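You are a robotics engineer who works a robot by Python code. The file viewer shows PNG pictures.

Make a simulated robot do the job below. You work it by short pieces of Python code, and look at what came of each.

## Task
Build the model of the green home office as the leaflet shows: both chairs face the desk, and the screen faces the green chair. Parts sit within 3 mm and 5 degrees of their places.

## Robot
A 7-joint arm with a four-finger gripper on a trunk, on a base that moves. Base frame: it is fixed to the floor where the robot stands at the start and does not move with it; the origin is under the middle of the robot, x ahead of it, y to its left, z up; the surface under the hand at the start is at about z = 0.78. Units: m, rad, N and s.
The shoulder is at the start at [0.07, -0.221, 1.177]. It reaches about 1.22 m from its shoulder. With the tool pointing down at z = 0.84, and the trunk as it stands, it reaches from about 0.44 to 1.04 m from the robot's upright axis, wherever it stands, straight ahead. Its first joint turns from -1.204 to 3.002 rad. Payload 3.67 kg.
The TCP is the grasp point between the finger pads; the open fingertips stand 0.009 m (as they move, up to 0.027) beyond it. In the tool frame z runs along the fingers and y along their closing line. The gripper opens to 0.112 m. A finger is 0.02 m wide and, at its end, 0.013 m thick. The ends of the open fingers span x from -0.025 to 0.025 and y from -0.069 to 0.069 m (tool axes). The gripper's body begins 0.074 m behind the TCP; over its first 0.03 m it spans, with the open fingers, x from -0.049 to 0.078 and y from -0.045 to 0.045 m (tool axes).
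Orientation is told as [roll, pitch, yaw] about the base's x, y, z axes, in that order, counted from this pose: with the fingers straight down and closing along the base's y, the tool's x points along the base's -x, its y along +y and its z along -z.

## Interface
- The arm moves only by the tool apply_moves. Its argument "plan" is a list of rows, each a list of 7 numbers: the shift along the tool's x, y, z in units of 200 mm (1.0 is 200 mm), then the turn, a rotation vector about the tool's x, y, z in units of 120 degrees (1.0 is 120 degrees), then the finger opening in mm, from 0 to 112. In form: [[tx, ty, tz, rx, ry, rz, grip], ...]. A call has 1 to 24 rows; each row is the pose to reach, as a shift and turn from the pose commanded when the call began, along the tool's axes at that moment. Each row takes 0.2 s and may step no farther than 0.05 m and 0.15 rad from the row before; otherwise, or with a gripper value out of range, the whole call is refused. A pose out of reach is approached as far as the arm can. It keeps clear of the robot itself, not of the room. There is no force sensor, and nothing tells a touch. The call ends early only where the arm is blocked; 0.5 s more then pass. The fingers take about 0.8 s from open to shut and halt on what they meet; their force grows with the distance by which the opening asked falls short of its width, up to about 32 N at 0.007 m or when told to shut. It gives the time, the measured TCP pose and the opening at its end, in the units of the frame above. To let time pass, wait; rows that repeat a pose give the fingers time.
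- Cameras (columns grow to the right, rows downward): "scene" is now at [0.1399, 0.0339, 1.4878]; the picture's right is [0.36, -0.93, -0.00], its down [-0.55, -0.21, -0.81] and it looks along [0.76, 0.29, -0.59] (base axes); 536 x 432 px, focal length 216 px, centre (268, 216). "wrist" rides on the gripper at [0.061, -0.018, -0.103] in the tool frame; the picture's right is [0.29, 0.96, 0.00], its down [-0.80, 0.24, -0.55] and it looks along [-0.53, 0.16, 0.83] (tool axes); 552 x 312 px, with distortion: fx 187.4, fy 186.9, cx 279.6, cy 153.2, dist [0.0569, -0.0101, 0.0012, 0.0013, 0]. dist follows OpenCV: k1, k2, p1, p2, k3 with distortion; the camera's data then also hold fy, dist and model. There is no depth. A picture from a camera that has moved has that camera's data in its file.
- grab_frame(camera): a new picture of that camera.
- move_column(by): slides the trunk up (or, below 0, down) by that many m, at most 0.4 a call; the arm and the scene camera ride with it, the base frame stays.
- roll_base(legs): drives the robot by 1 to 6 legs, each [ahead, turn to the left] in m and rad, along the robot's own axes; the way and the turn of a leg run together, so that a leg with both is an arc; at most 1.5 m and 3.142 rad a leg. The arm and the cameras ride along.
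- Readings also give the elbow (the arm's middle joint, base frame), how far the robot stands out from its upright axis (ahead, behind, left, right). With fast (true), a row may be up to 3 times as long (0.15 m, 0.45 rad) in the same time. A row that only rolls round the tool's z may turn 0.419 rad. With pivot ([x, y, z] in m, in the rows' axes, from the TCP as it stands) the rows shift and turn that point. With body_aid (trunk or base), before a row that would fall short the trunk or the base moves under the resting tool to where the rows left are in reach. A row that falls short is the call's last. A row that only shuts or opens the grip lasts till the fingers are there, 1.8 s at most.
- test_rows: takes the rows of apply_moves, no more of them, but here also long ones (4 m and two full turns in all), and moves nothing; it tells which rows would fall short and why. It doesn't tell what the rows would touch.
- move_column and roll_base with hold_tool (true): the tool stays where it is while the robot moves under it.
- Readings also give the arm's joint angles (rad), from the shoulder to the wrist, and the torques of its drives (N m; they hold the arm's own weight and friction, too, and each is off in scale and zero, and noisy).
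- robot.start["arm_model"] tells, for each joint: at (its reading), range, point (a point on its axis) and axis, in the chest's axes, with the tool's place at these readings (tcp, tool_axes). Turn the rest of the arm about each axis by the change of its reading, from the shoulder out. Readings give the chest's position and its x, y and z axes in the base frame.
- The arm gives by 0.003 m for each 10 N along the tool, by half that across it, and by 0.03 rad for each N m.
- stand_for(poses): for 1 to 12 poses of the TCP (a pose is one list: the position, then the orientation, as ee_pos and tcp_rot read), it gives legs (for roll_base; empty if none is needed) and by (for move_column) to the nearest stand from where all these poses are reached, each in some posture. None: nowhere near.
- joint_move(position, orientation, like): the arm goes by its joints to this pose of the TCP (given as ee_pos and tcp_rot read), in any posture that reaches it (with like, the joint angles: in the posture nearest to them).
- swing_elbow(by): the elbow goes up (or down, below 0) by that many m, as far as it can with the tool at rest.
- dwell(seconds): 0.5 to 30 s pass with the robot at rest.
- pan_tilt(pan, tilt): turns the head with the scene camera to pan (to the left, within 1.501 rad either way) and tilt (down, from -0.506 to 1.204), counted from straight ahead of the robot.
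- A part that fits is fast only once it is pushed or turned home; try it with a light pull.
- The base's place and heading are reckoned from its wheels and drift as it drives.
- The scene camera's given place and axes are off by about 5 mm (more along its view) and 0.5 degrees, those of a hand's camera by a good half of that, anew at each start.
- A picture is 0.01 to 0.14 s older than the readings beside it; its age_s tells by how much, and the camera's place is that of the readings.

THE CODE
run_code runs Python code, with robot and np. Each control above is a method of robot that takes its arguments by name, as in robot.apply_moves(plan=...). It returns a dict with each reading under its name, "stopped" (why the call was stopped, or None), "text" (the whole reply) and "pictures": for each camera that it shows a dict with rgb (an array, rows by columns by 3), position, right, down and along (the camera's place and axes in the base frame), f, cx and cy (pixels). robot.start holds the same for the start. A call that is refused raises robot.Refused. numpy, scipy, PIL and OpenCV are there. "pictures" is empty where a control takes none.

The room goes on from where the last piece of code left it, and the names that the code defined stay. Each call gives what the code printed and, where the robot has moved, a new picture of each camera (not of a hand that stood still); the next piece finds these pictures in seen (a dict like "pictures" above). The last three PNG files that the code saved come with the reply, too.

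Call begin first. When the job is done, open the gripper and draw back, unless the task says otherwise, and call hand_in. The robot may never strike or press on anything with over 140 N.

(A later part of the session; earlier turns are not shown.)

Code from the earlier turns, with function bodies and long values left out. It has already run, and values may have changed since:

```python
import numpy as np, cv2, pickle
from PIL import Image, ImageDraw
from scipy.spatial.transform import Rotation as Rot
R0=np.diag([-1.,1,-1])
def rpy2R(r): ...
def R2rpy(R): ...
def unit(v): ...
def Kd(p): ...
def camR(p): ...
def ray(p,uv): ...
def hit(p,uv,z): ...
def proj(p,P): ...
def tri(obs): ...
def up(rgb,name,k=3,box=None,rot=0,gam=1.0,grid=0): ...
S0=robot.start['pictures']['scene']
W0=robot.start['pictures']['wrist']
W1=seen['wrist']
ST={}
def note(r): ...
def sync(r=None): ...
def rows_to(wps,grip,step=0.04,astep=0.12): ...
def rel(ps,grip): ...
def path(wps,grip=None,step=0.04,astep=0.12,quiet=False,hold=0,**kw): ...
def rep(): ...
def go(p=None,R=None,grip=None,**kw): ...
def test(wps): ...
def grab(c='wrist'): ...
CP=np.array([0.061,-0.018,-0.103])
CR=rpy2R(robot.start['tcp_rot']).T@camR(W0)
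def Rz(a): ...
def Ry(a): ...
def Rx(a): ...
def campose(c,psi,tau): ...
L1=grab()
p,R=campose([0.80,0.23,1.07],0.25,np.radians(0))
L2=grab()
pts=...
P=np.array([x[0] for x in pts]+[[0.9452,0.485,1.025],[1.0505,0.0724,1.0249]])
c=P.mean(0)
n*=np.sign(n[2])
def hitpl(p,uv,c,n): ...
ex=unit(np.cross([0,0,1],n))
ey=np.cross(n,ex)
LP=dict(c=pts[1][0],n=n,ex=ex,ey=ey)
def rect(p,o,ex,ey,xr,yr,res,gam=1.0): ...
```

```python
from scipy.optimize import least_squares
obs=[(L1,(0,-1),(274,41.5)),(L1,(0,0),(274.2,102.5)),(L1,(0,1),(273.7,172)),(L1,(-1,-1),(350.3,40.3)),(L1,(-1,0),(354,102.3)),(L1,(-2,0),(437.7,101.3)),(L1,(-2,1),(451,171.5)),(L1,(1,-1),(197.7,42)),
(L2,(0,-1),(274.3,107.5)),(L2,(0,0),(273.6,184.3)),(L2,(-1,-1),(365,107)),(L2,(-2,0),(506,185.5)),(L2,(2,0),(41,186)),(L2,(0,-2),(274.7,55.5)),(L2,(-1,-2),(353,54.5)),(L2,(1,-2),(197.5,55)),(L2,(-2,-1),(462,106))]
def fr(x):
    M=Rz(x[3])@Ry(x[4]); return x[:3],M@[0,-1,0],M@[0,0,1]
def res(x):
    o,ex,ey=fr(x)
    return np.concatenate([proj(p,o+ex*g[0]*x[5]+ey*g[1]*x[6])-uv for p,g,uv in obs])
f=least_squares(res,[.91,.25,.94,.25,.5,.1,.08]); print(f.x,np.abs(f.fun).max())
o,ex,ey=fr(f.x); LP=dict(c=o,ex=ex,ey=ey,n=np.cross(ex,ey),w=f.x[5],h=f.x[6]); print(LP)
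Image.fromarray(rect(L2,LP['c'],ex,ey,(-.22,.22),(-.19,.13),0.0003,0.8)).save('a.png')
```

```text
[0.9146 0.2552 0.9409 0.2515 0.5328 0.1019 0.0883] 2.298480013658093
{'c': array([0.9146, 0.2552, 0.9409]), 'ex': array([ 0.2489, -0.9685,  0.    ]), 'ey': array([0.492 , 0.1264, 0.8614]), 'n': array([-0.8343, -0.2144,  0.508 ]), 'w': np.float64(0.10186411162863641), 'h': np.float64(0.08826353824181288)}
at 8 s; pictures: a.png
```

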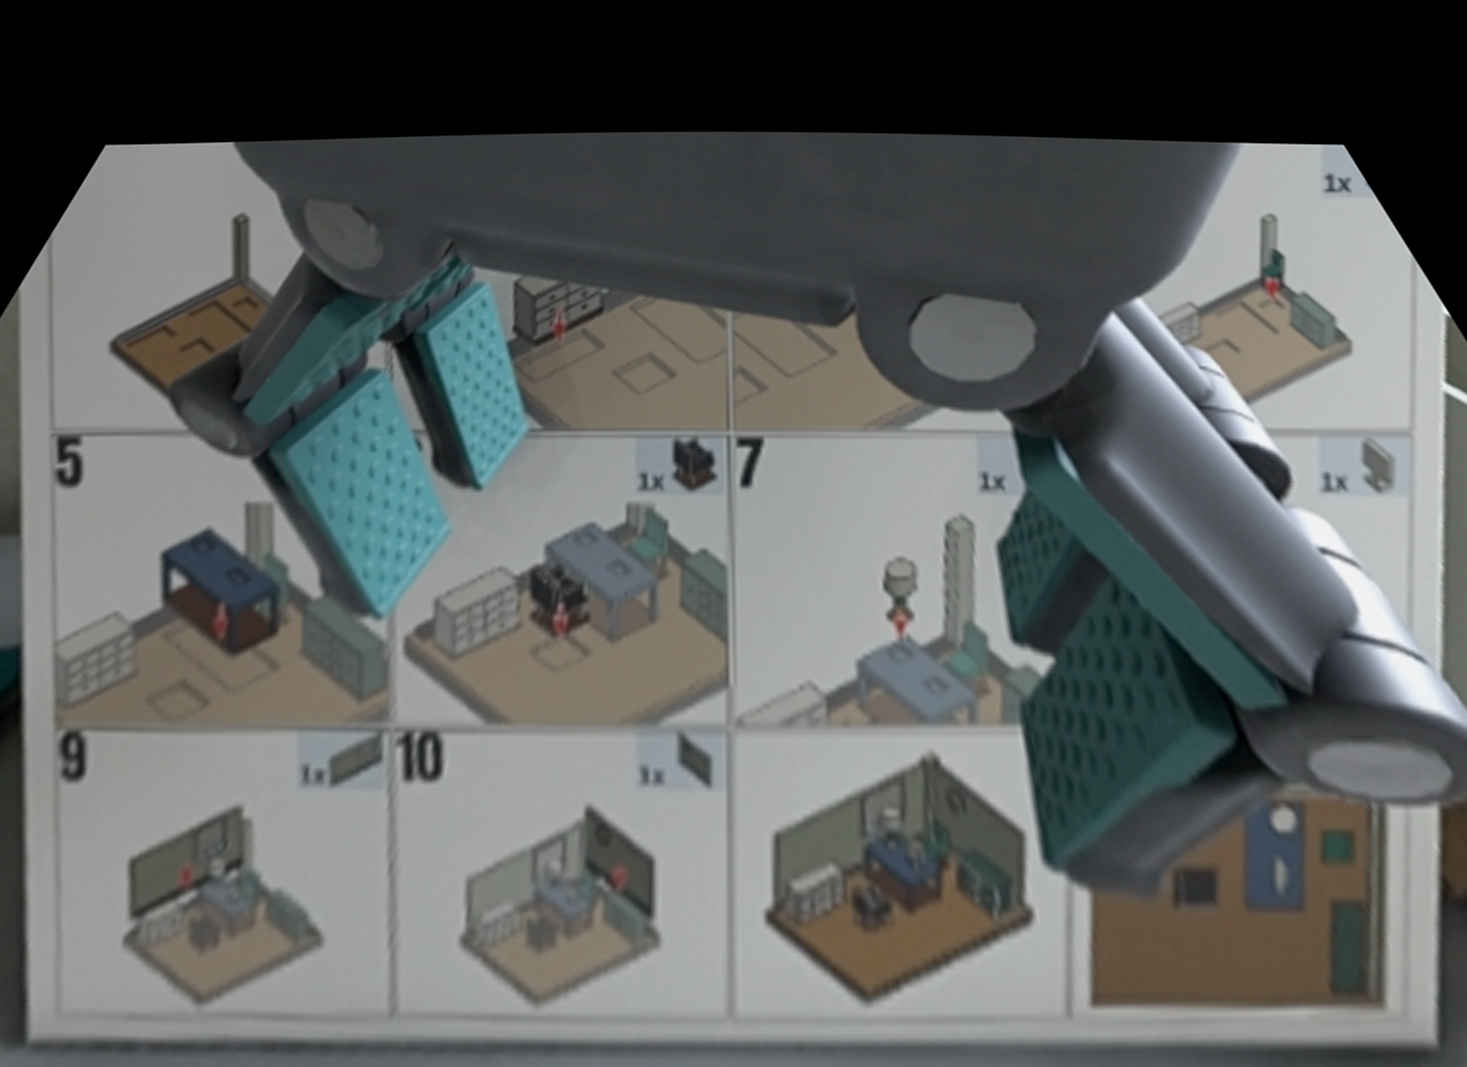

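```python
p,R=campose([0.825,0.155,1.06],0.05,np.radians(0)); print(p,(p-LP['c'])@LP['n'])
go(p,R)
L3=grab()
Image.fromarray(rect(L3,LP['c'],LP['ex'],LP['ey'],(-.02,.22),(-.19,.09),0.00022,0.8)).save('a.png')
```

```text
[0.8885 0.1578 0.957 ] 0.05076989914388411
t 9.3 p [0.8882 0.1564 0.9583] err mm [-0.3 -1.4  1.3] rpy [0.006, -0.001, -0.241] rerr [ 0.006 -0.002  0.002] w 0.1121 q [1.768, -0.216, 0.527, 0.958, -0.606, -0.92, 0.956]
at 9 s; pictures: scene, wrist, a.png
```

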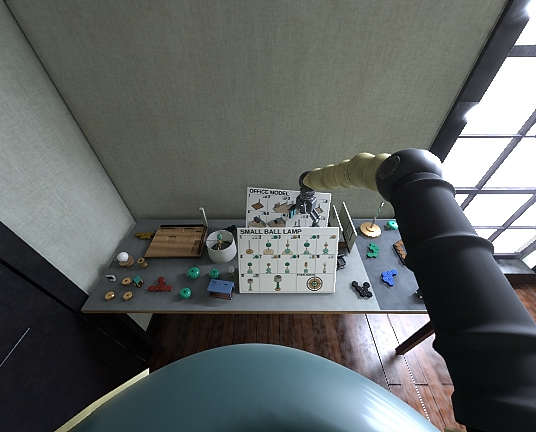

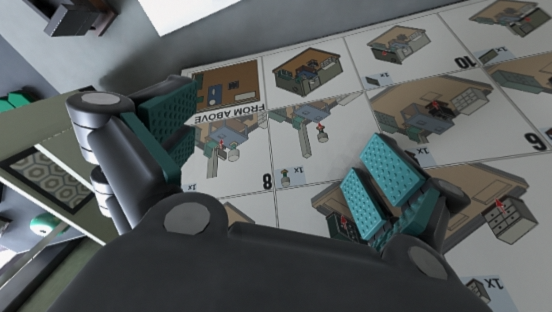

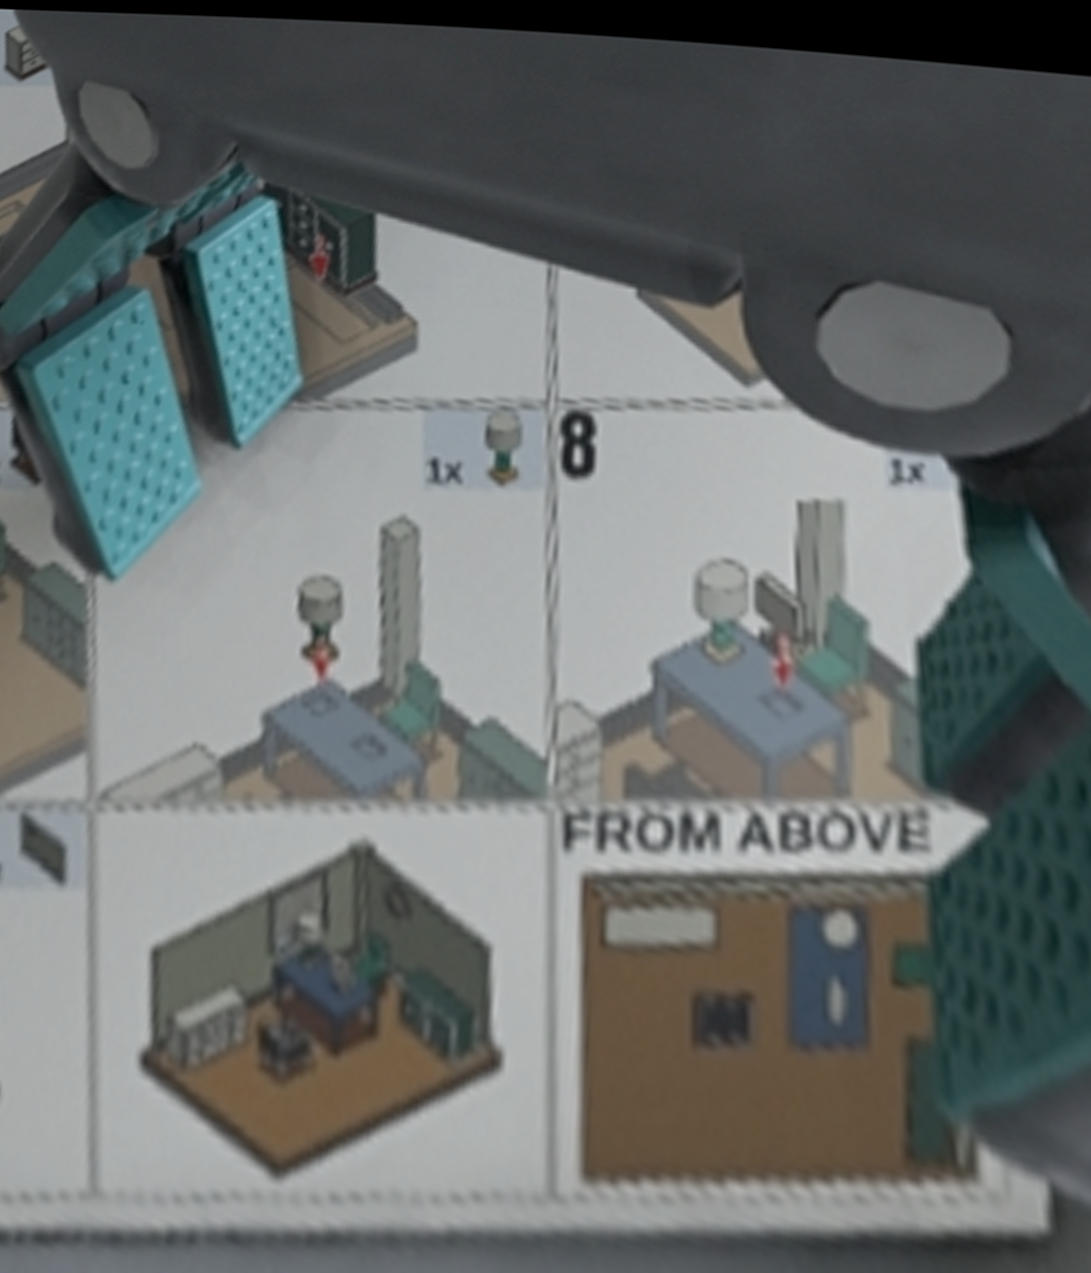

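```python
p,R=campose([0.86,0.16,1.13],0.05,np.radians(5)); print(p,(p-LP['c'])@LP['n'])
go(p,R)
L4=grab()
Image.fromarray(rect(L4,LP['c'],LP['ex'],LP['ey'],(-.12,.22),(-.19,.12),0.00025,0.8)).save('a.png')
p,R=campose([0.80,-0.06,1.20],0.1,np.radians(0))
path([(ST['cp']+[0,0,.12],None),(p+[0,0,.05],R),(p,R)])
A1=grab(); up(A1,'b.png',3,rot=180,gam=.8)
```

```text
[0.9323 0.1632 1.0329] 0.051701011226225536
t 10.3 p [0.9314 0.1635 1.0336] err mm [-0.9  0.3  0.7] rpy [0.022, -0.083, -0.24] rerr [-0.003  0.001  0.004] w 0.1121 q [1.833, -0.227, 0.536, 0.895, -0.604, -0.962, 0.939]
t 13.0 p [ 0.8612 -0.0525  1.0971] err mm [-2.1  1.5  0.1] rpy [-0.001, -0.002, -0.196] rerr [-0.001 -0.002 -0.003] w 0.1121 q [2.086, 0.113, 0.503, 1.403, -0.658, -0.871, 0.827]
at 13 s; pictures: scene, wrist, a.png, b.png
```

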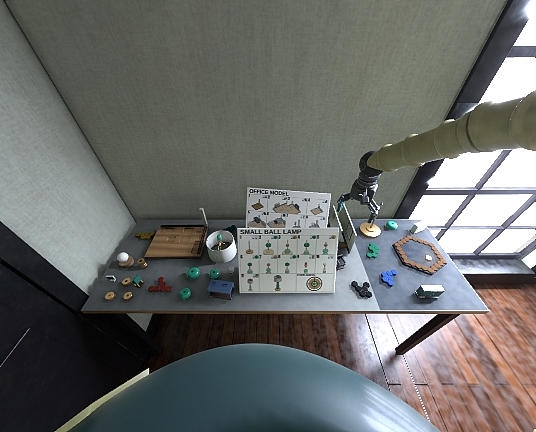

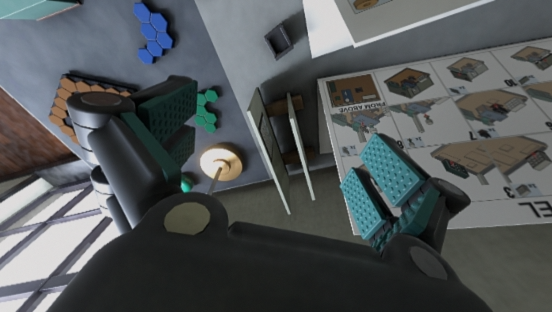

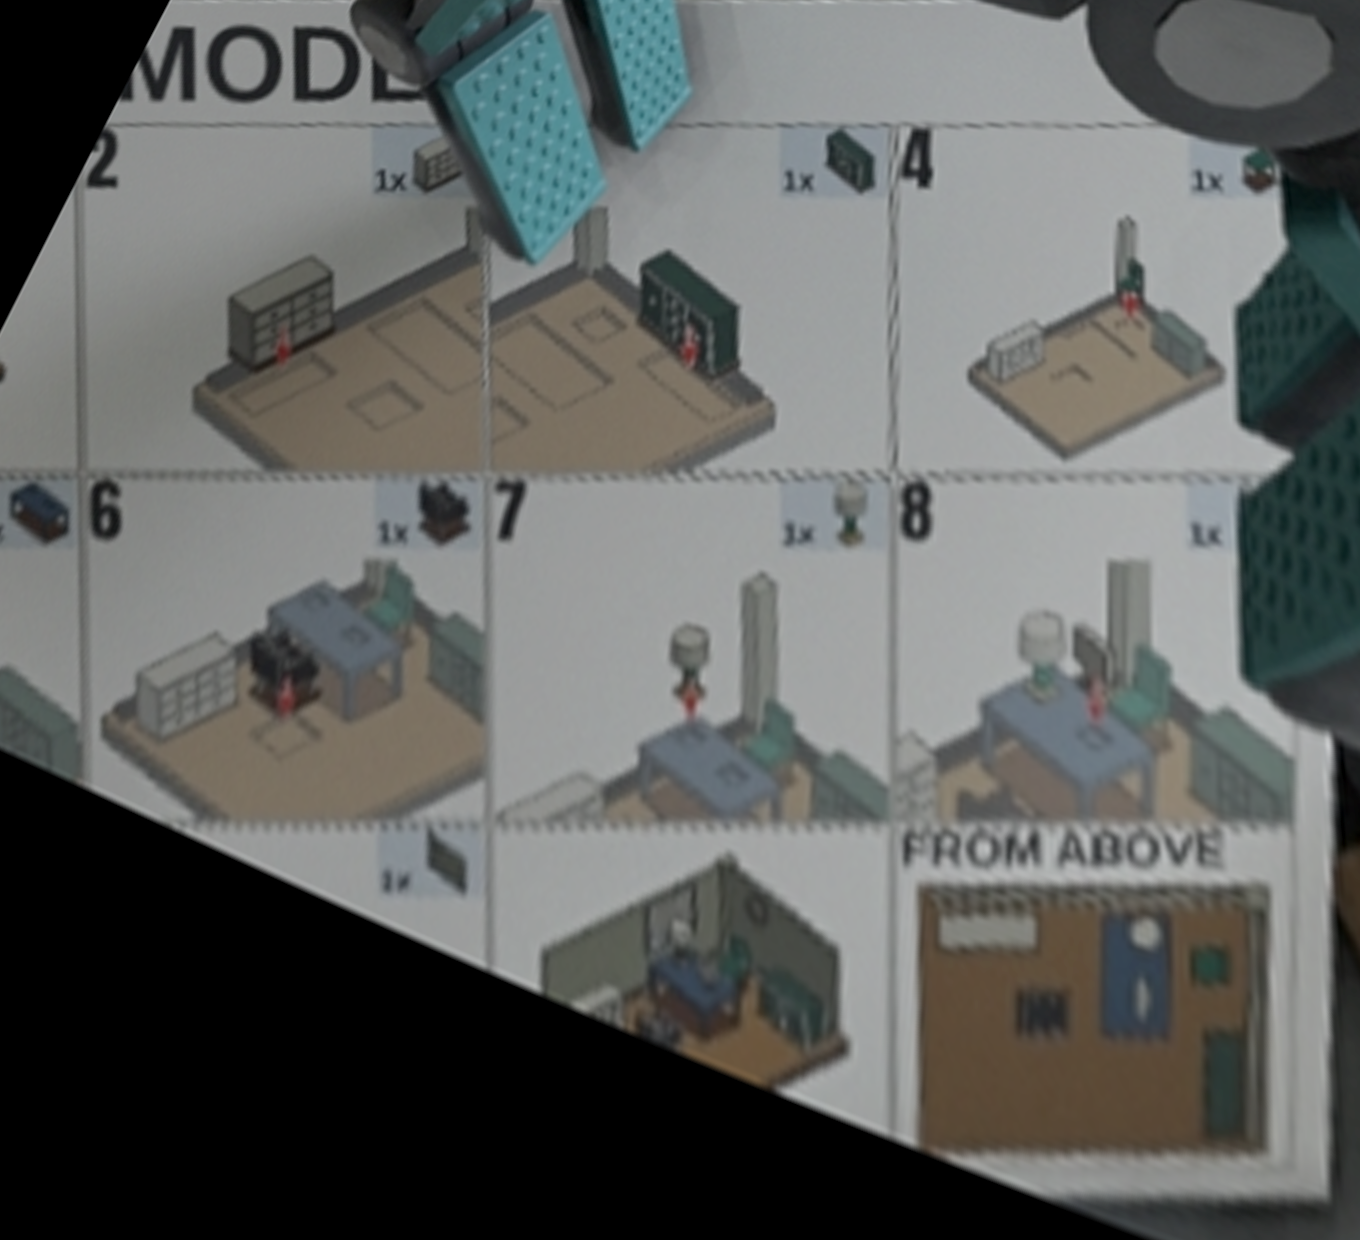

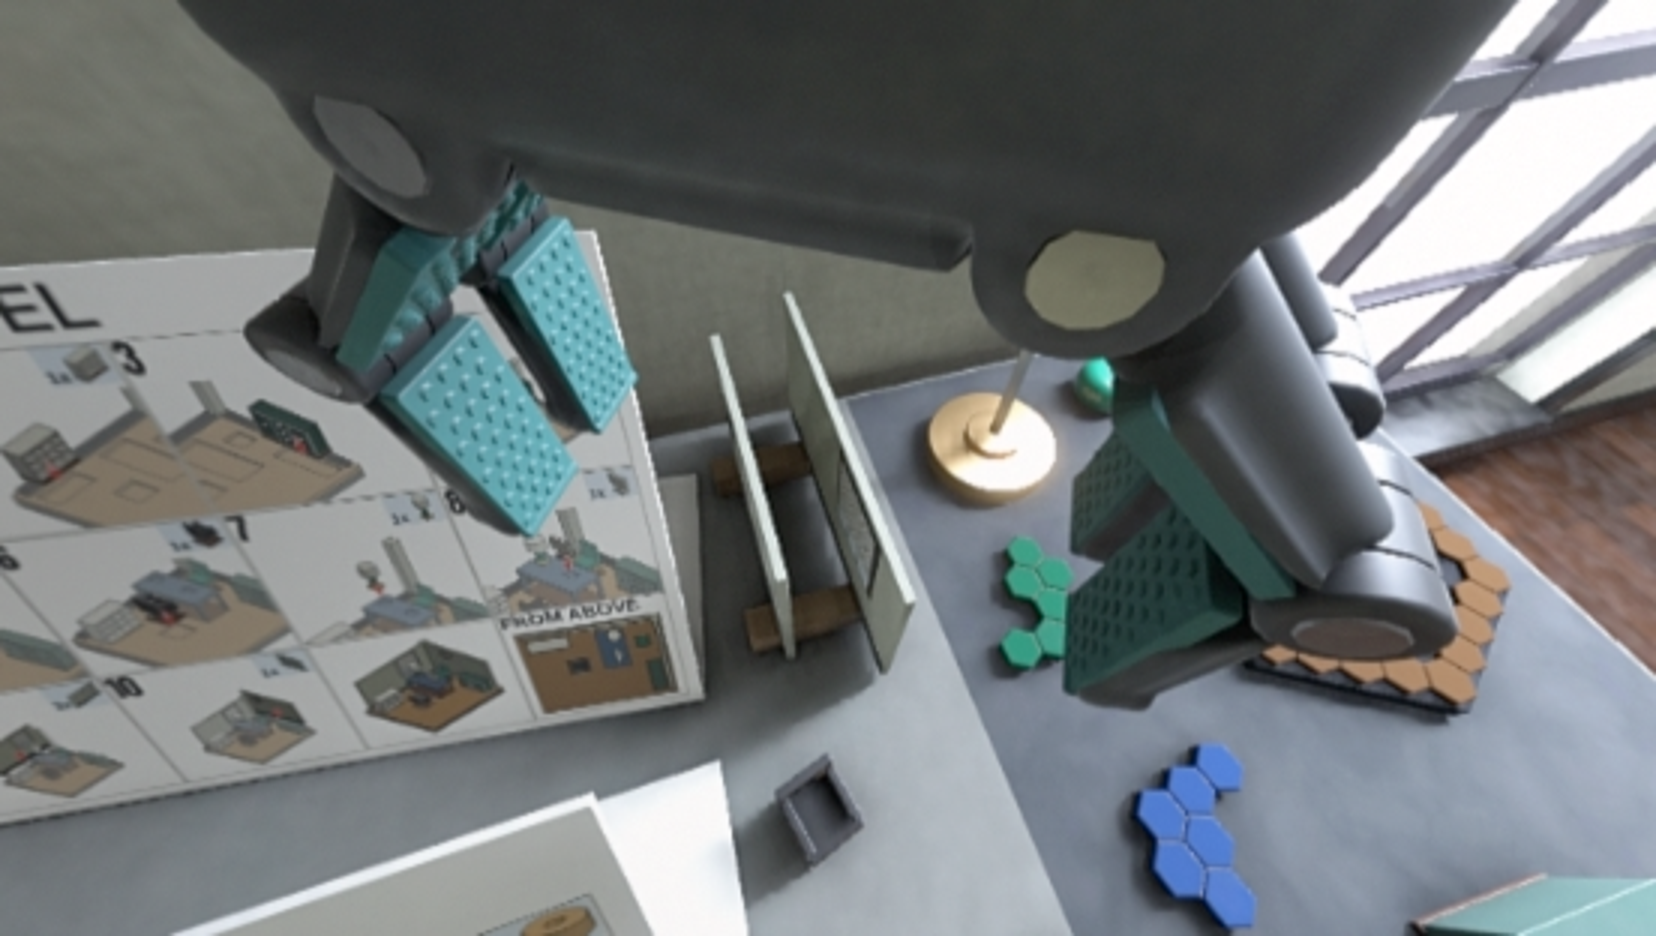

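```python
p,R=campose([0.62,-0.2,1.30],0.0,np.radians(-45))
wps=[(ST['cp']+[0,0,.1],ST['cR']),(p,R)]
test(wps); path(wps)
B1=grab(); up(B1,'a.png',2.5,gam=.7,grid=40)
```

```text
every row is in reach
t 16.3 p [ 0.588  -0.1999  1.1816] err mm [-4.1  0.5 -0.6] rpy [-0.285, 0.747, -0.405] rerr [-0.001  0.004  0.001] w 0.1121 q [2.267, 0.412, 0.436, 1.806, -0.414, -1.447, 0.789]
at 16 s; pictures: scene, wrist, a.png
```

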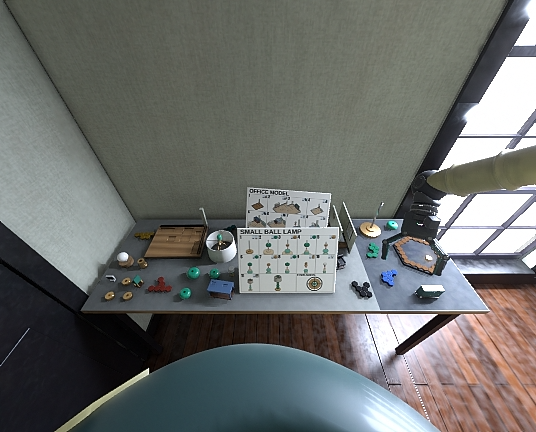

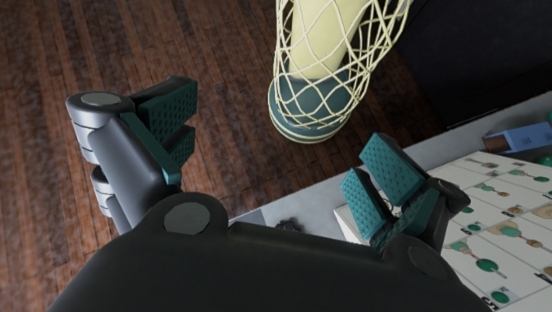

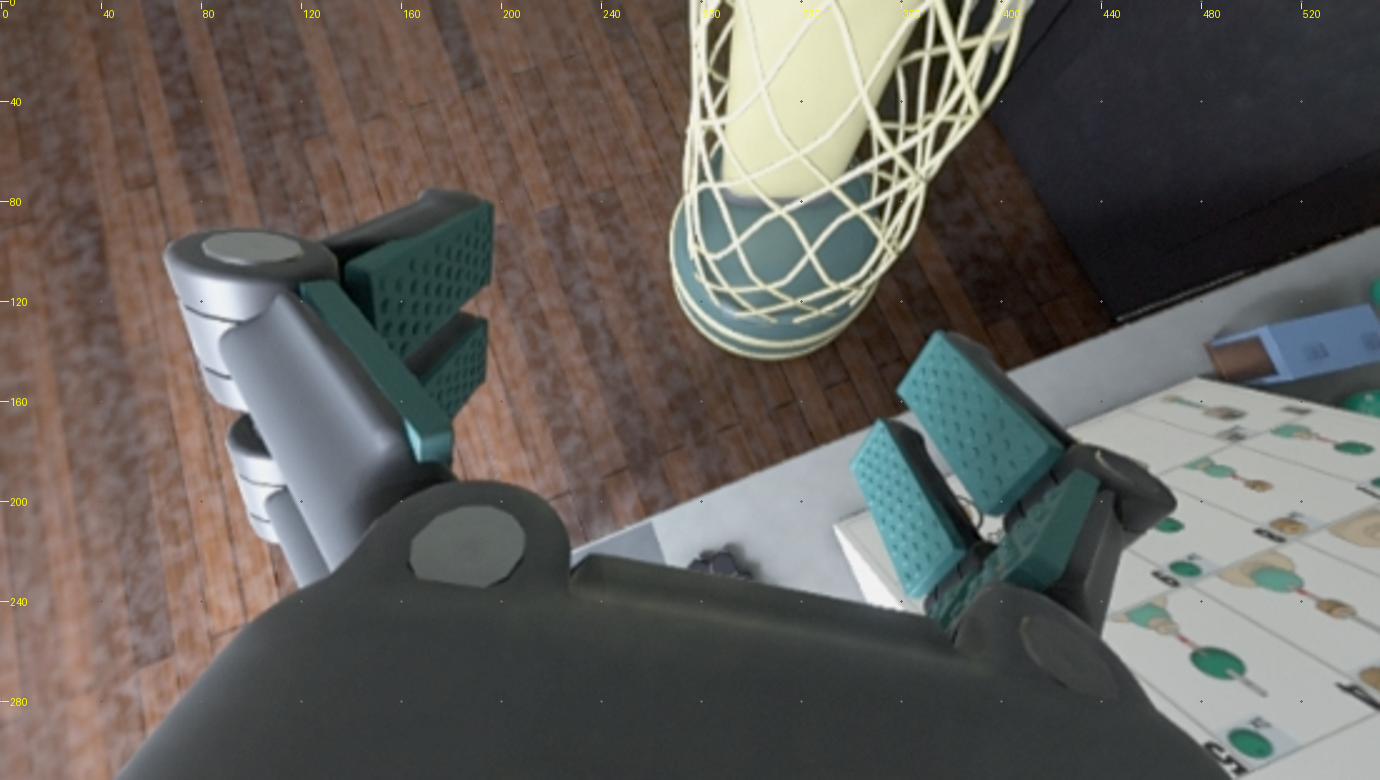

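```python
note(robot.dwell(seconds=1)); rep()
go([0.55,-0.25,1.22],Rz(0)@R0)
note(robot.dwell(seconds=1)); rep()
r=robot.roll_base(legs=[[0,0.56],[0.165,0],[0,0.26]]); print(r['text']); sync(r)
r=robot.pan_tilt(pan=-0.1,tilt=0.85); sync(r)
```

```text
t 17.3 p [ 0.5881 -0.2     1.1816] err mm [-4.   0.4 -0.6] rpy [-0.285, 0.747, -0.405] rerr [-0.001  0.004  0.001] w 0.1121 q [2.267, 0.412, 0.436, 1.806, -0.414, -1.447, 0.789]
t 19.3 p [ 0.5493 -0.2501  1.2184] err mm [-0.7 -0.1 -1.6] rpy [0.004, -0.002, 0.004] rerr [ 0.004 -0.002  0.004] w 0.1121 q [2.705, 0.579, 0.283, 2.283, -0.976, -0.796, 0.834]
t 20.3 p [ 0.5488 -0.2504  1.2189] err mm [-1.2 -0.4 -1.1] rpy [0.004, -0.002, 0.003] rerr [ 0.004 -0.002  0.003] w 0.1121 q [2.707, 0.578, 0.281, 2.285, -0.976, -0.794, 0.836]
time: 24.8
ee_pos: [0.6973, 0.3166, 1.2182]
tcp_rot: [0.004, -0.001, 0.821]
gripper_width: 0.1121
joint angles: [2.707, 0.578, 0.281, 2.283, -0.972, -0.794, 0.834]
joint torques: [29.22, -16.66, 10.33, -8.48, 0.3, 0.39, -0.07]
elbow: [0.7008, -0.0414, 1.7615]
trunk travel left (down, up): [-0.825, 0.015]
robot x, y, heading: [0.136, 0.0856, 0.82]
stands out: [0.618, 0.28, 0.3, 0.589]
chest position: [0.1396, 0.0875, 1.3766]
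chest axes: [[0.6834, 0.73, 0.0001], [-0.73, 0.6834, 0.0009], [0.0006, -0.0006, 1.0]]
head pan, tilt: [0.389, 0.75]
at 26 s; pictures: scene, wrist
```

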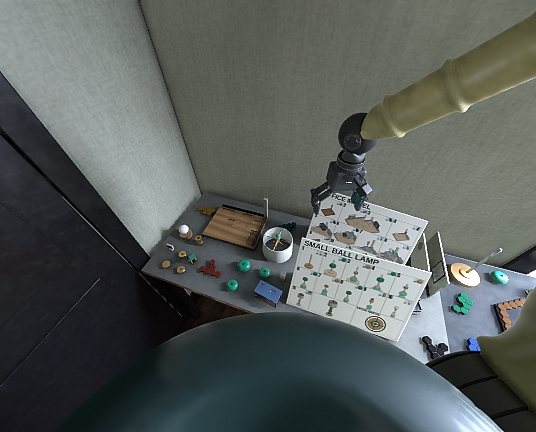

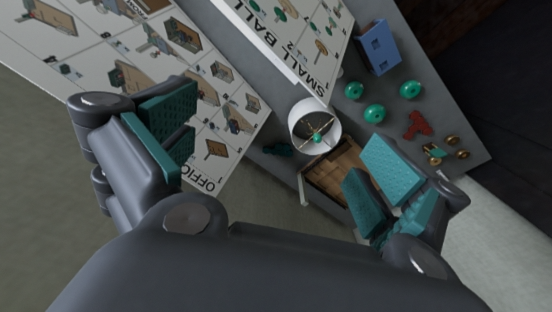

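```python
TA=0.388
TD=np.array([np.cos(TA),np.sin(TA),0]);TL=np.array([-np.sin(TA),np.cos(TA),0]);EZ=np.array([0,0,1.])
def T(d,l,z): return d*TD+l*TL+z*EZ
def toT(P): P=np.array(P); return np.stack([P@TD,P@TL,P@EZ],-1)
_rep=rep
def rep():
    r=ST['r']
    print('t',r['time'],'T',toT(ST['p']),'err',np.round(toT(ST['p']-ST['cp'])*1000,1),'rpy',r['tcp_rot'],'rerr',np.round(Rot.from_matrix(ST['R']@ST['cR'].T).as_rotvec(),3),'w',ST['w'],'elbT',np.round(toT(r['elbow']),2),'q',np.round(r['joint angles'],2))
p,R=campose(T(0.80,0.46,1.10),TA+0.3,0)
wps=[(p+[0,0,.2],R),(p,R)]
test(wps); path(wps)
M1=grab(); up(M1,'a.png',3,rot=180,gam=.7)
```

```text
every row is in reach
t 30.5 T [0.8593 0.4776 0.9983] err [-1.6 -0.8  1.3] rpy [-0.007, -0.001, 0.397] rerr [-0.006 -0.004  0.002] w 0.1121 elbT [0.72 0.14 1.54] q [ 1.95 -0.14  0.54  1.31 -0.65 -0.8   1.25]
at 30 s; pictures: scene, wrist, a.png
```

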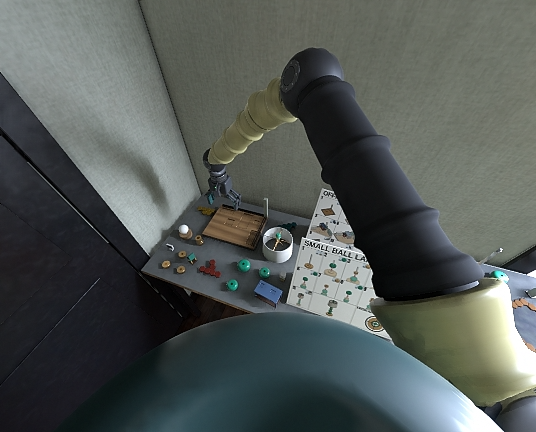

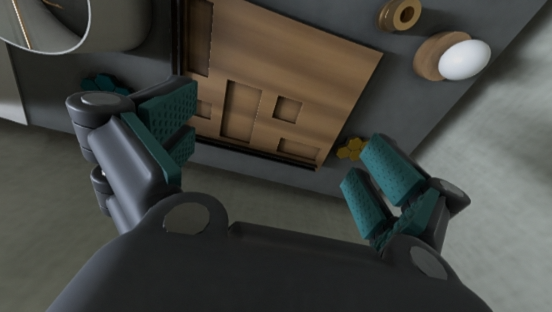

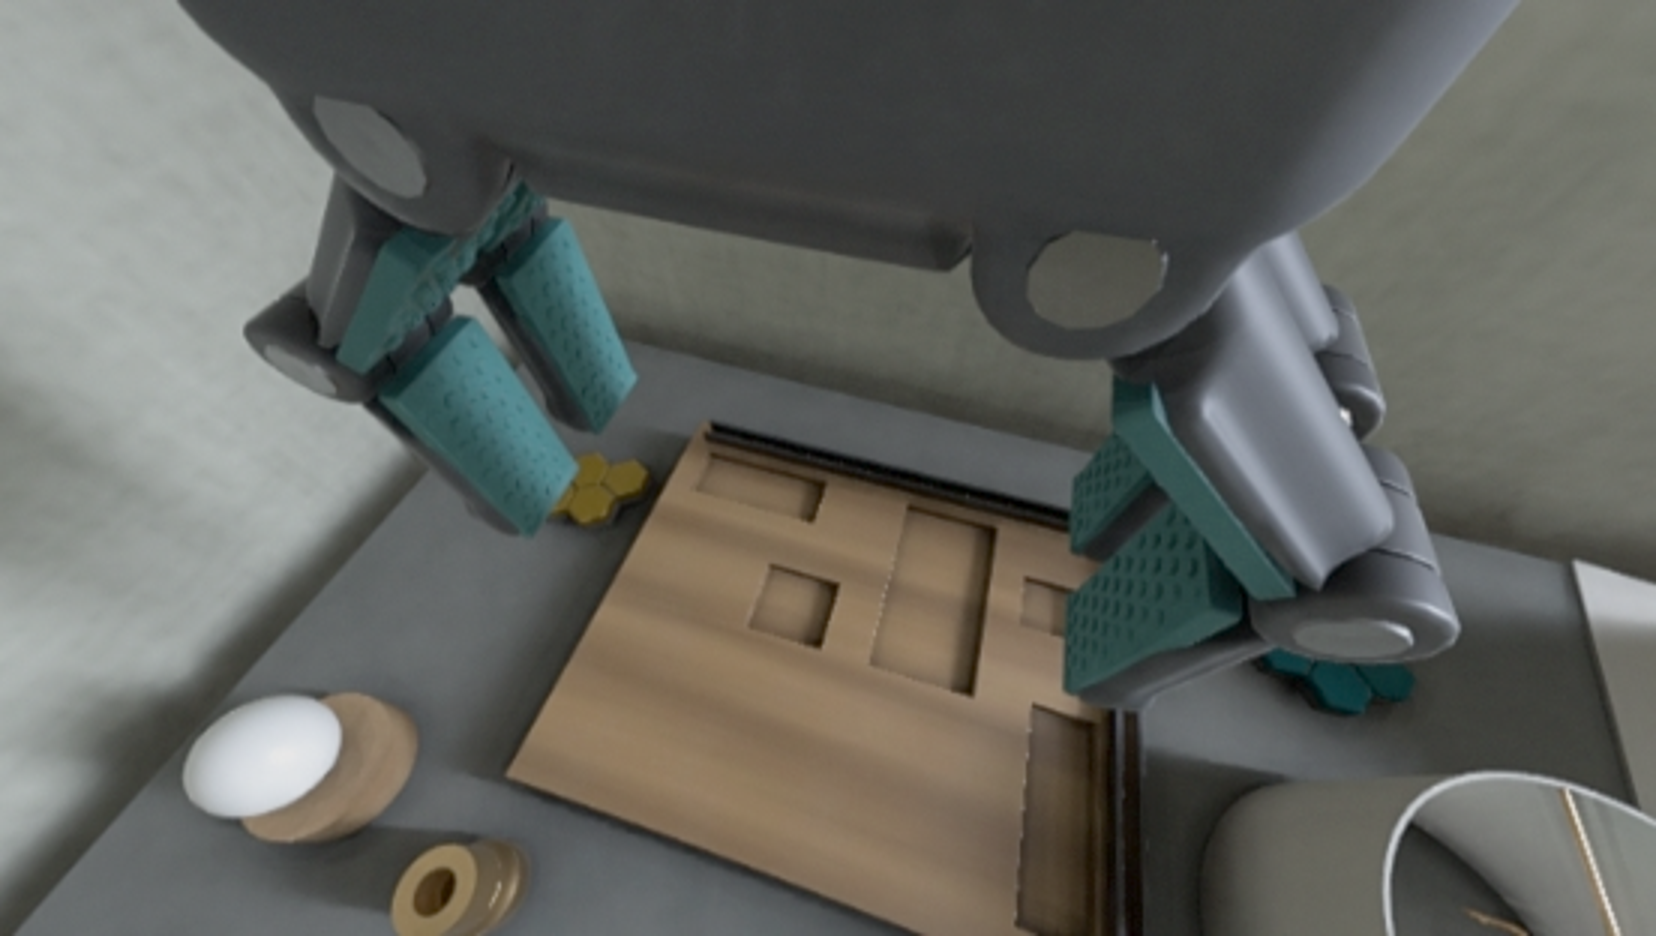

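```python
def view(c,psi,tau=0,**kw):
    p,R=campose(c,TA+psi,np.radians(tau)); go(p,R,**kw); return grab()
M2=view(T(0.78,0.44,1.09),-0.2,-5)
M3=view(T(0.84,0.54,1.10),-0.9,-5)
M4=view(T(0.86,0.36,1.12),1.2,-10)
for i,m in enumerate([M2,M3,M4]): up(m,'abc'[i]+'.png',3,gam=.7,grid=20)
```

```text
t 31.9 T [0.8327 0.4307 0.9833] err [-0.5  1.8  1.5] rpy [-0.03, 0.082, -0.103] rerr [-0.005 -0.001  0.003] w 0.1121 elbT [0.73 0.13 1.56] q [ 1.99 -0.11  0.47  1.44 -0.49 -0.7   1.63]
t 33.7 T [0.874  0.498  0.9925] err [0.5 0.8 0.7] rpy [-0.027, 0.079, -0.809] rerr [-0.004 -0.002 -0.003] w 0.1121 elbT [0.7  0.18 1.53] q [ 1.96 -0.24  0.36  1.22 -0.24 -0.74  2.16]
t 37.7 T [0.8781 0.4016 1.0086] err [1.5 0.1 1.1] rpy [-0.05, 0.166, 1.295] rerr [0.001 0.001 0.004] w 0.1121 elbT [0.77 0.08 1.53] q [ 1.91  0.01  0.65  1.34 -0.84 -1.03  0.39]
at 38 s; pictures: scene, wrist, a.png, b.png, c.png
```

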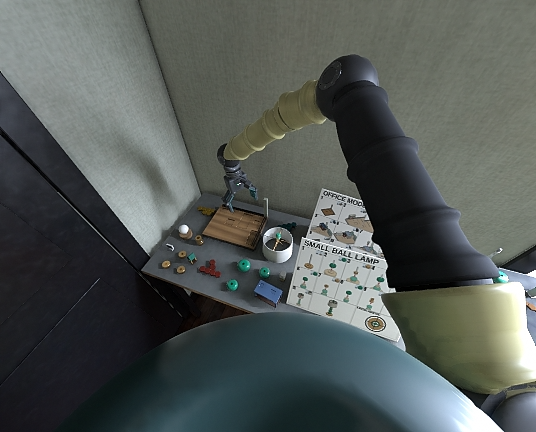

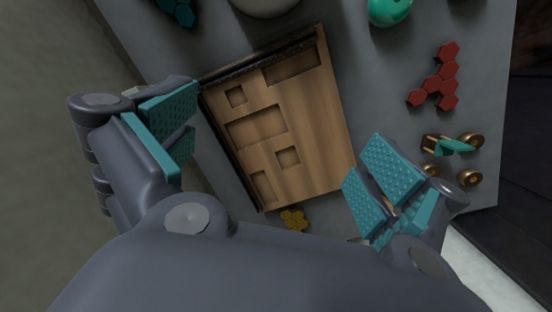

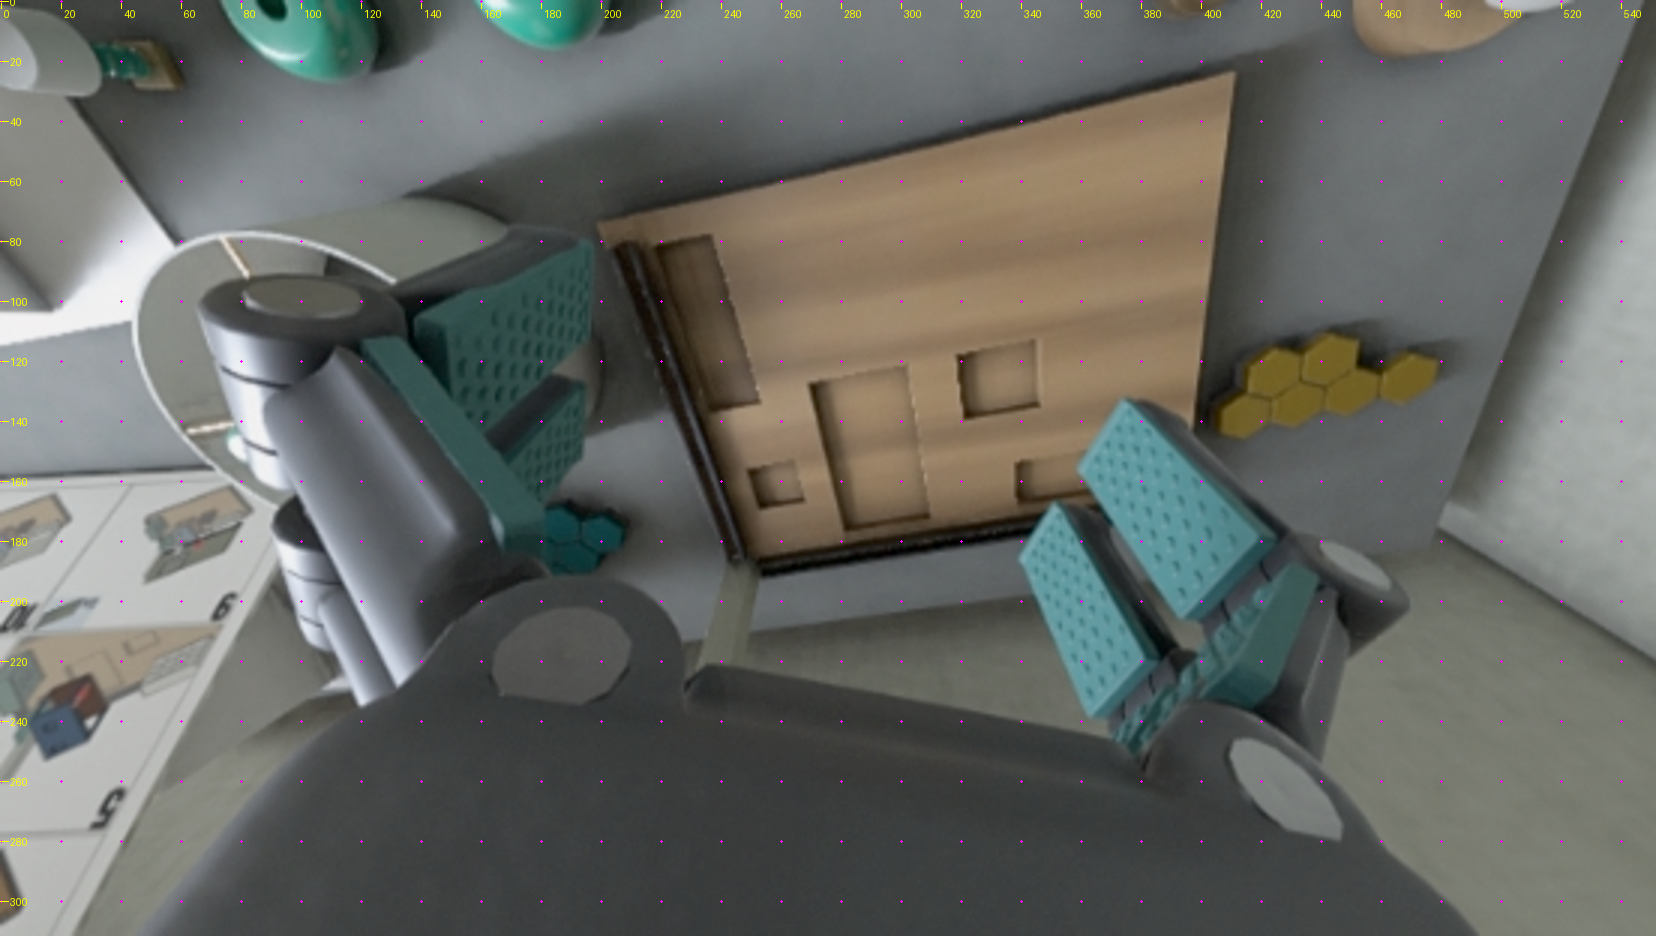

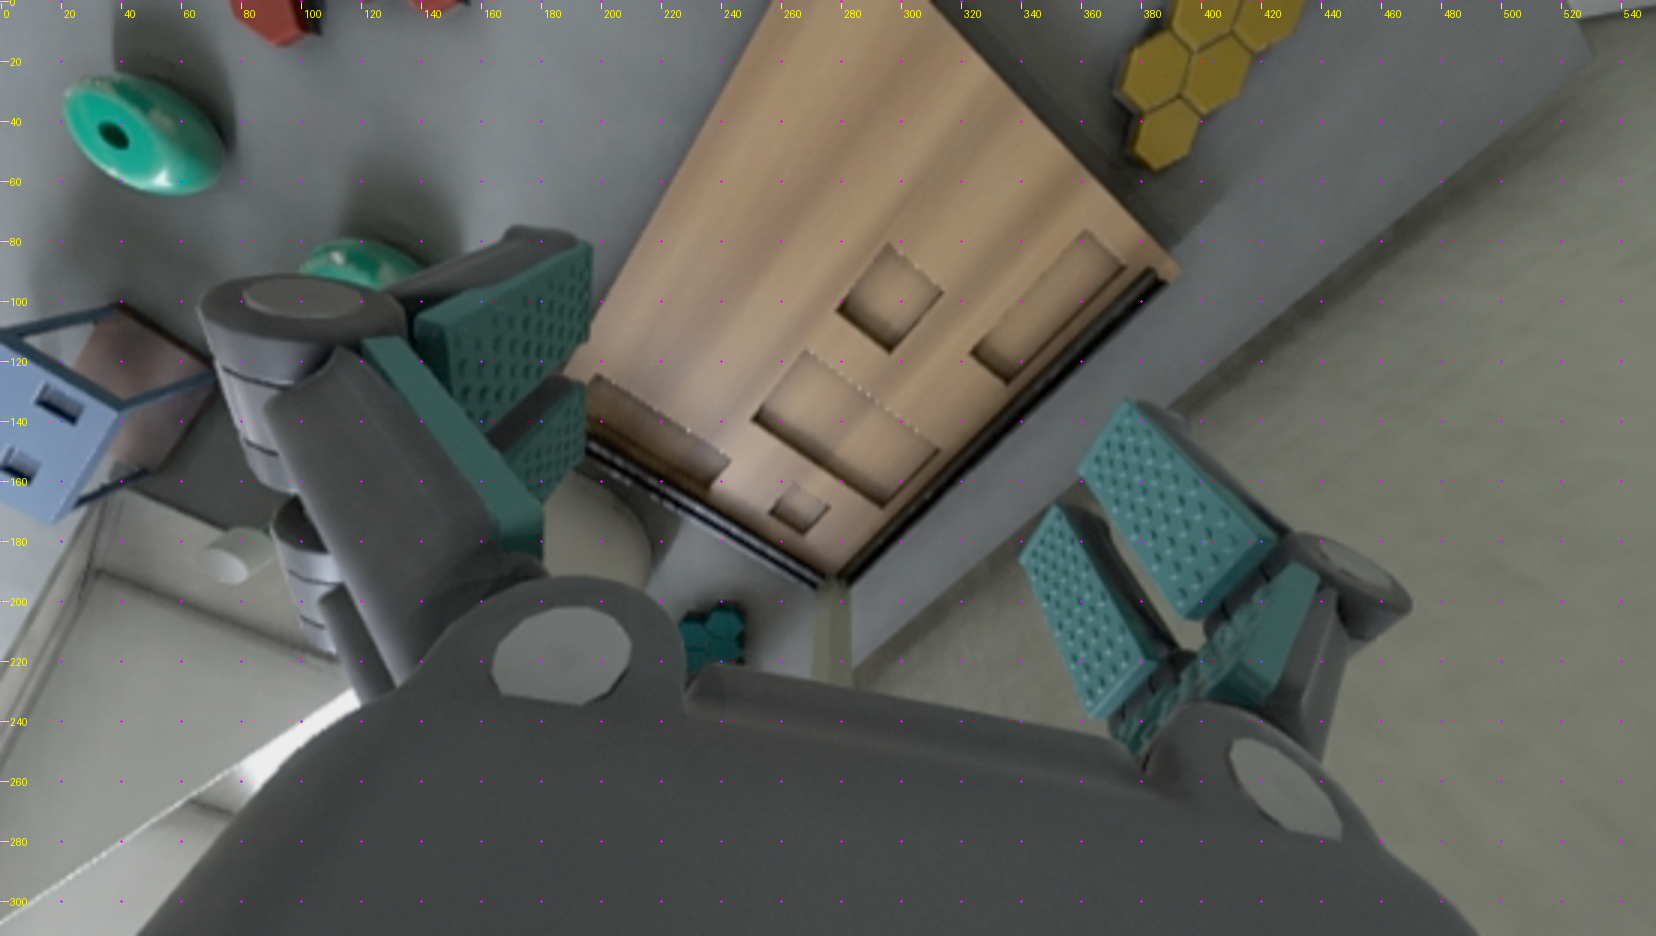

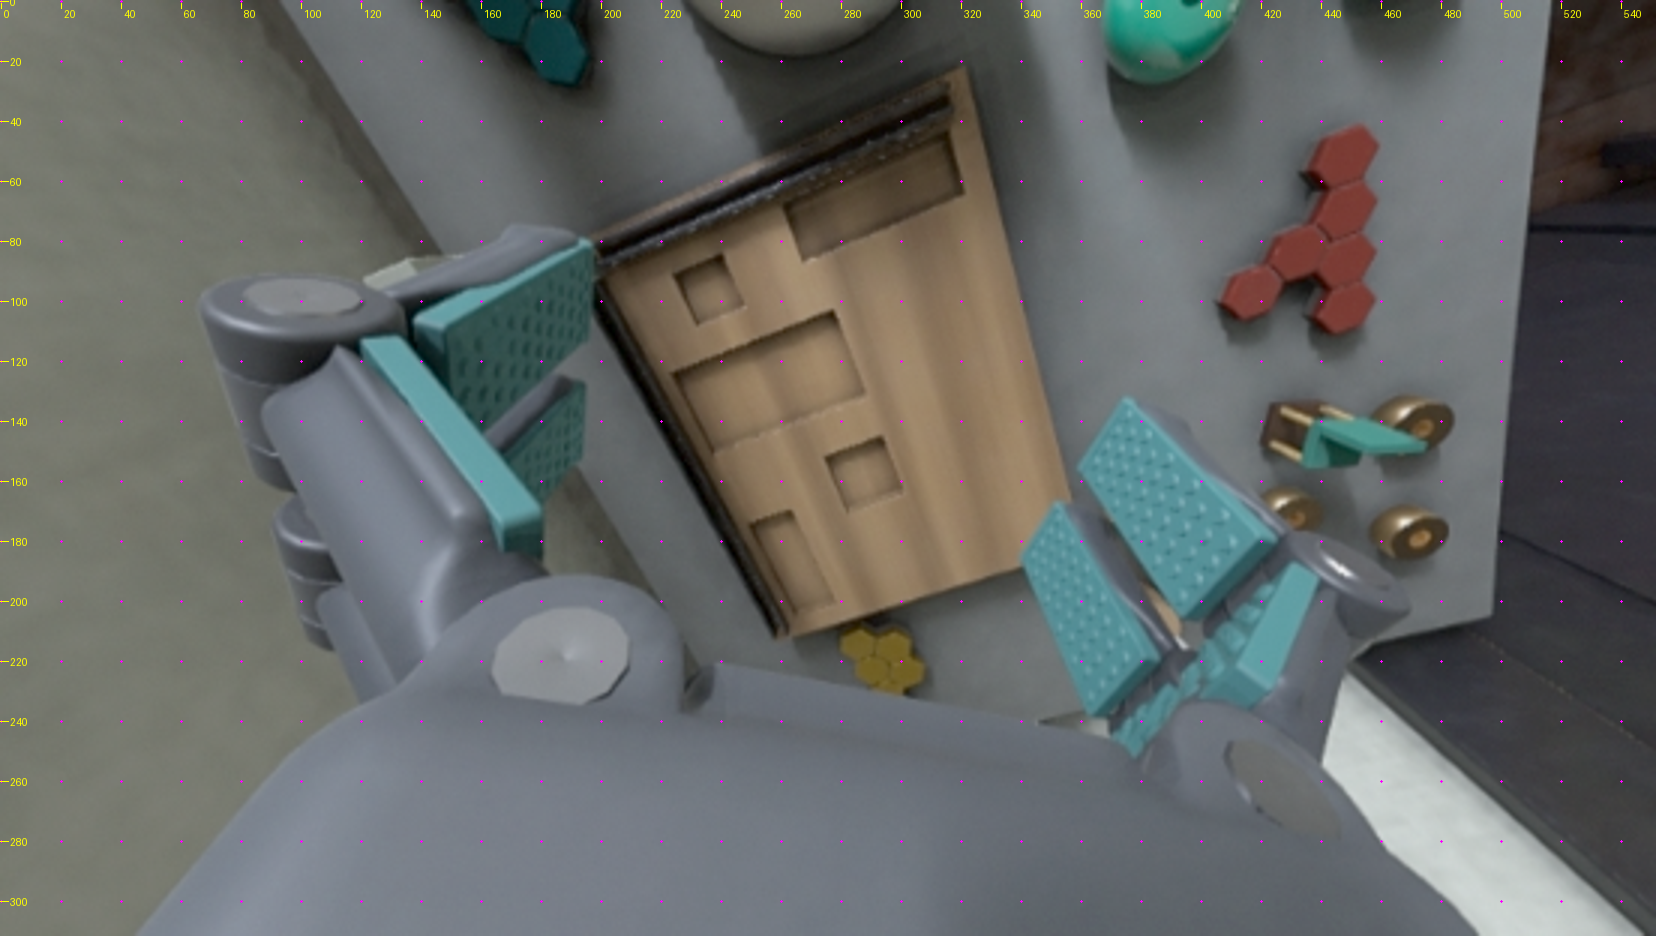

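```python
def px(X,Y,k=3,box=(0,0)): return np.array([X/k-.5+box[0],Y/k-.5+box[1]])
def pxr(X,Y): return px(1656-X,936-Y)
OB={
'M2':(M2,px,{'baseFL':(1235,72),'baseFR':(597,222),'sideFL':(712,235),'sideBL':(760,403),'deskFL':(907,365),'deskFR':(810,382),'deskBR':(845,530),'deskBL':(930,517),'blckFL':(1037,339),'blckFR':(956,354),'blckBR':(963,419),'blckBL':(1040,406),'grenFL':(797,459),'grenFR':(748,467),'grenBR':(759,508),'grenBL':(804,502),'shlfFR':(1016,462),'shlfBR':(1017,503)}),
'M3':(M3,px,{'baseBL':(1181,272),'shlfFL':(1086,229),'shlfBL':(1126,264),'shlfBR':(1008,385),'shlfFR':(970,352),'blckFL':(888,242),'blckBL':(943,293),'blckBR':(890,353),'blckFR':(836,310),'deskFL':(806,349),'deskBL':(939,451),'deskBR':(882,507),'deskFR':(752,418),'grenFL':(793,482),'grenBL':(830,508),'grenBR':(805,535),'grenFR':(768,511),'sideFL':(596,374),'sideBL':(731,460)}),
'M4':(M4,px,{'baseFR':(966,67),'sideFL':(964,193),'sideBL':(803,261),'grenFR':(722,254),'grenFL':(744,306),'grenBL':(696,325),'grenBR':(673,273),'deskFR':(835,310),'deskFL':(865,395),'deskBL':(715,454),'deskBR':(674,373),'blckFR':(883,436),'blckFL':(903,492),'blckBL':(848,512),'blckBR':(824,456),'shlfFR':(792,510),'shlfBR':(749,523),'shlfFL':(834,603),'shlfBL':(791,617)}),
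'M1':(M1,pxr,{'baseFL':(506,775),'baseBL':(708,420),'shlfFL':(696,488),'shlfBL':(712,455),'shlfBR':(826,481),'shlfFR':(814,522),'blckBL':(771,564),'blckBR':(839,583),'blckFR':(821,648),'blckFL':(748,627),'deskBL':(908,505),'deskBR':(997,528),'deskFR':(973,696),'deskFL':(870,664),'sideBL':(1032,704),'sideFL':(1015,925)})}
for m in (M1,M2,M3,M4,L1,L2,L3,A1):
    print('cam in tool',m['tR'].T@(m['position']-m['tp']),Rot.from_matrix(CR.T@m['tR'].T@camR(m)).as_rotvec())
names=sorted({n for v in OB.values() for n in v[2]})
for n in names:
    o=[(m,f(*d[n])) for m,f,d in OB.values() if n in d]
    P,e=tri(o); print(n,toT(P),np.abs(e).max())
```

```text
cam in tool [ 0.0631 -0.0166 -0.1044] [-0.0019  0.0005  0.002 ]
cam in tool [ 0.0607 -0.017  -0.1017] [-0.0009 -0.001  -0.0006]
cam in tool [ 0.0608 -0.018  -0.1039] [ 0.0005 -0.0017 -0.0012]
cam in tool [ 0.0616 -0.0161 -0.1049] [ 0.0013 -0.0018 -0.0012]
cam in tool [ 0.0607 -0.0204 -0.1035] [-0.0018  0.0009 -0.0022]
cam in tool [ 0.0622 -0.0172 -0.1049] [-0.0004  0.0023 -0.0025]
cam in tool [ 0.0635 -0.0163 -0.1026] [-0.0003  0.0006 -0.0004]
cam in tool [ 0.0607 -0.019  -0.1033] [ 0.0006  0.001  -0.0008]
baseBL [1.0067 0.6014 0.8049] 0.2
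baseFL [0.786  0.6058 0.8009] 1.0
baseFR [0.786  0.3259 0.8088] 0.8
blckBL [0.9181 0.5232 0.8097] 0.7
blckBR [0.9184 0.4828 0.8082] 0.6
blckFL [0.8814 0.5236 0.8064] 0.6
blckFR [0.8809 0.4826 0.8088] 0.8
deskBL [0.9781 0.4568 0.8111] 0.7
deskBR [0.9793 0.4044 0.8082] 0.4
deskFL [0.8819 0.4562 0.8064] 0.5
deskFR [0.8813 0.4044 0.8077] 0.7
grenBL [0.9543 0.3843 0.8088] 0.3
grenBR [0.955  0.3561 0.8057] 0.5
grenFL [0.9257 0.3854 0.8076] 1.0
grenFR [0.926  0.3569 0.806 ] 0.5
shlfBL [0.9831 0.5884 0.8041] 0.9
shlfBR [0.9808 0.5091 0.8078] 0.7
shlfFL [0.9516 0.5852 0.8102] 0.4
shlfFR [0.9509 0.5091 0.8092] 0.7
sideBL [0.8871 0.3754 0.8085] 0.9
sideFL [0.8007 0.3756 0.8093] 1.2
at 38 s; pictures: none, as the robot has not moved
```

```python
P,e=tri([(W1,(469,177.5)),(W0,(545,235)),(S0,(189,205.5))]);print(toT(P),e)
def grab(c='wrist'):
    r=robot.grab_frame(camera=c); p=r['pictures'][c]; p['tp']=ST['p'].copy(); p['tR']=ST['R'].copy(); p['cp']=ST['cp'].copy(); p['cR']=ST['cR'].copy(); p['w']=ST['w']; p['r']={k:v for k,v in ST['r'].items() if k!='pictures'}; return p
go(T(0.88,0.5,1.0),None)
M5=view(T(0.86,0.53,0.97),0.2,-8)
M6=view(T(0.87,0.455,0.97),-0.3,-8)
M7=view(T(0.83,0.47,0.97),-1.2,-8)
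for i,m in enumerate([M5,M6,M7]): up(m,'abc'[i]+'.png',4,(130,0,460,240),gam=.7,grid=20)
```

```text
[0.9775 0.3219 0.95  ] [array([-1.9, -1.8]), array([0.1, 0.8]), array([-0.7, -1. ])]
t 39.5 T [0.88   0.5029 1.0012] err [-0.   2.9  1.2] rpy [-0.053, 0.167, 1.292] rerr [-0.001 -0.002  0.002] w 0.1121 elbT [0.74 0.15 1.46] q [ 1.8  -0.14  0.69  1.03 -0.78 -1.16  0.34]
t 41.8 T [0.908  0.5406 0.8602] err [0.3 1.4 1. ] rpy [-0.041, 0.134, 0.295] rerr [-0.001  0.     0.003] w 0.1121 elbT [0.71 0.19 1.31] q [ 1.49 -0.24  0.59  0.61 -0.62 -1.11  1.09]
t 43.3 T [0.9169 0.4408 0.8615] err [0.6 0.5 2.3] rpy [-0.042, 0.133, -0.209] rerr [-0.002 -0.    -0.001] w 0.1121 elbT [0.77 0.12 1.4 ] q [ 1.68 -0.07  0.5   1.06 -0.54 -0.82  1.58]
t 45.4 T [0.8478 0.4253 0.8597] err [0.5 0.7 0.5] rpy [-0.042, 0.129, -1.107] rerr [-0.005 -0.001  0.001] w 0.1121 elbT [0.72 0.16 1.48] q [ 1.85 -0.19  0.3   1.38 -0.24 -0.44  2.4 ]
at 45 s; pictures: scene, wrist, a.png, b.png, c.png
```

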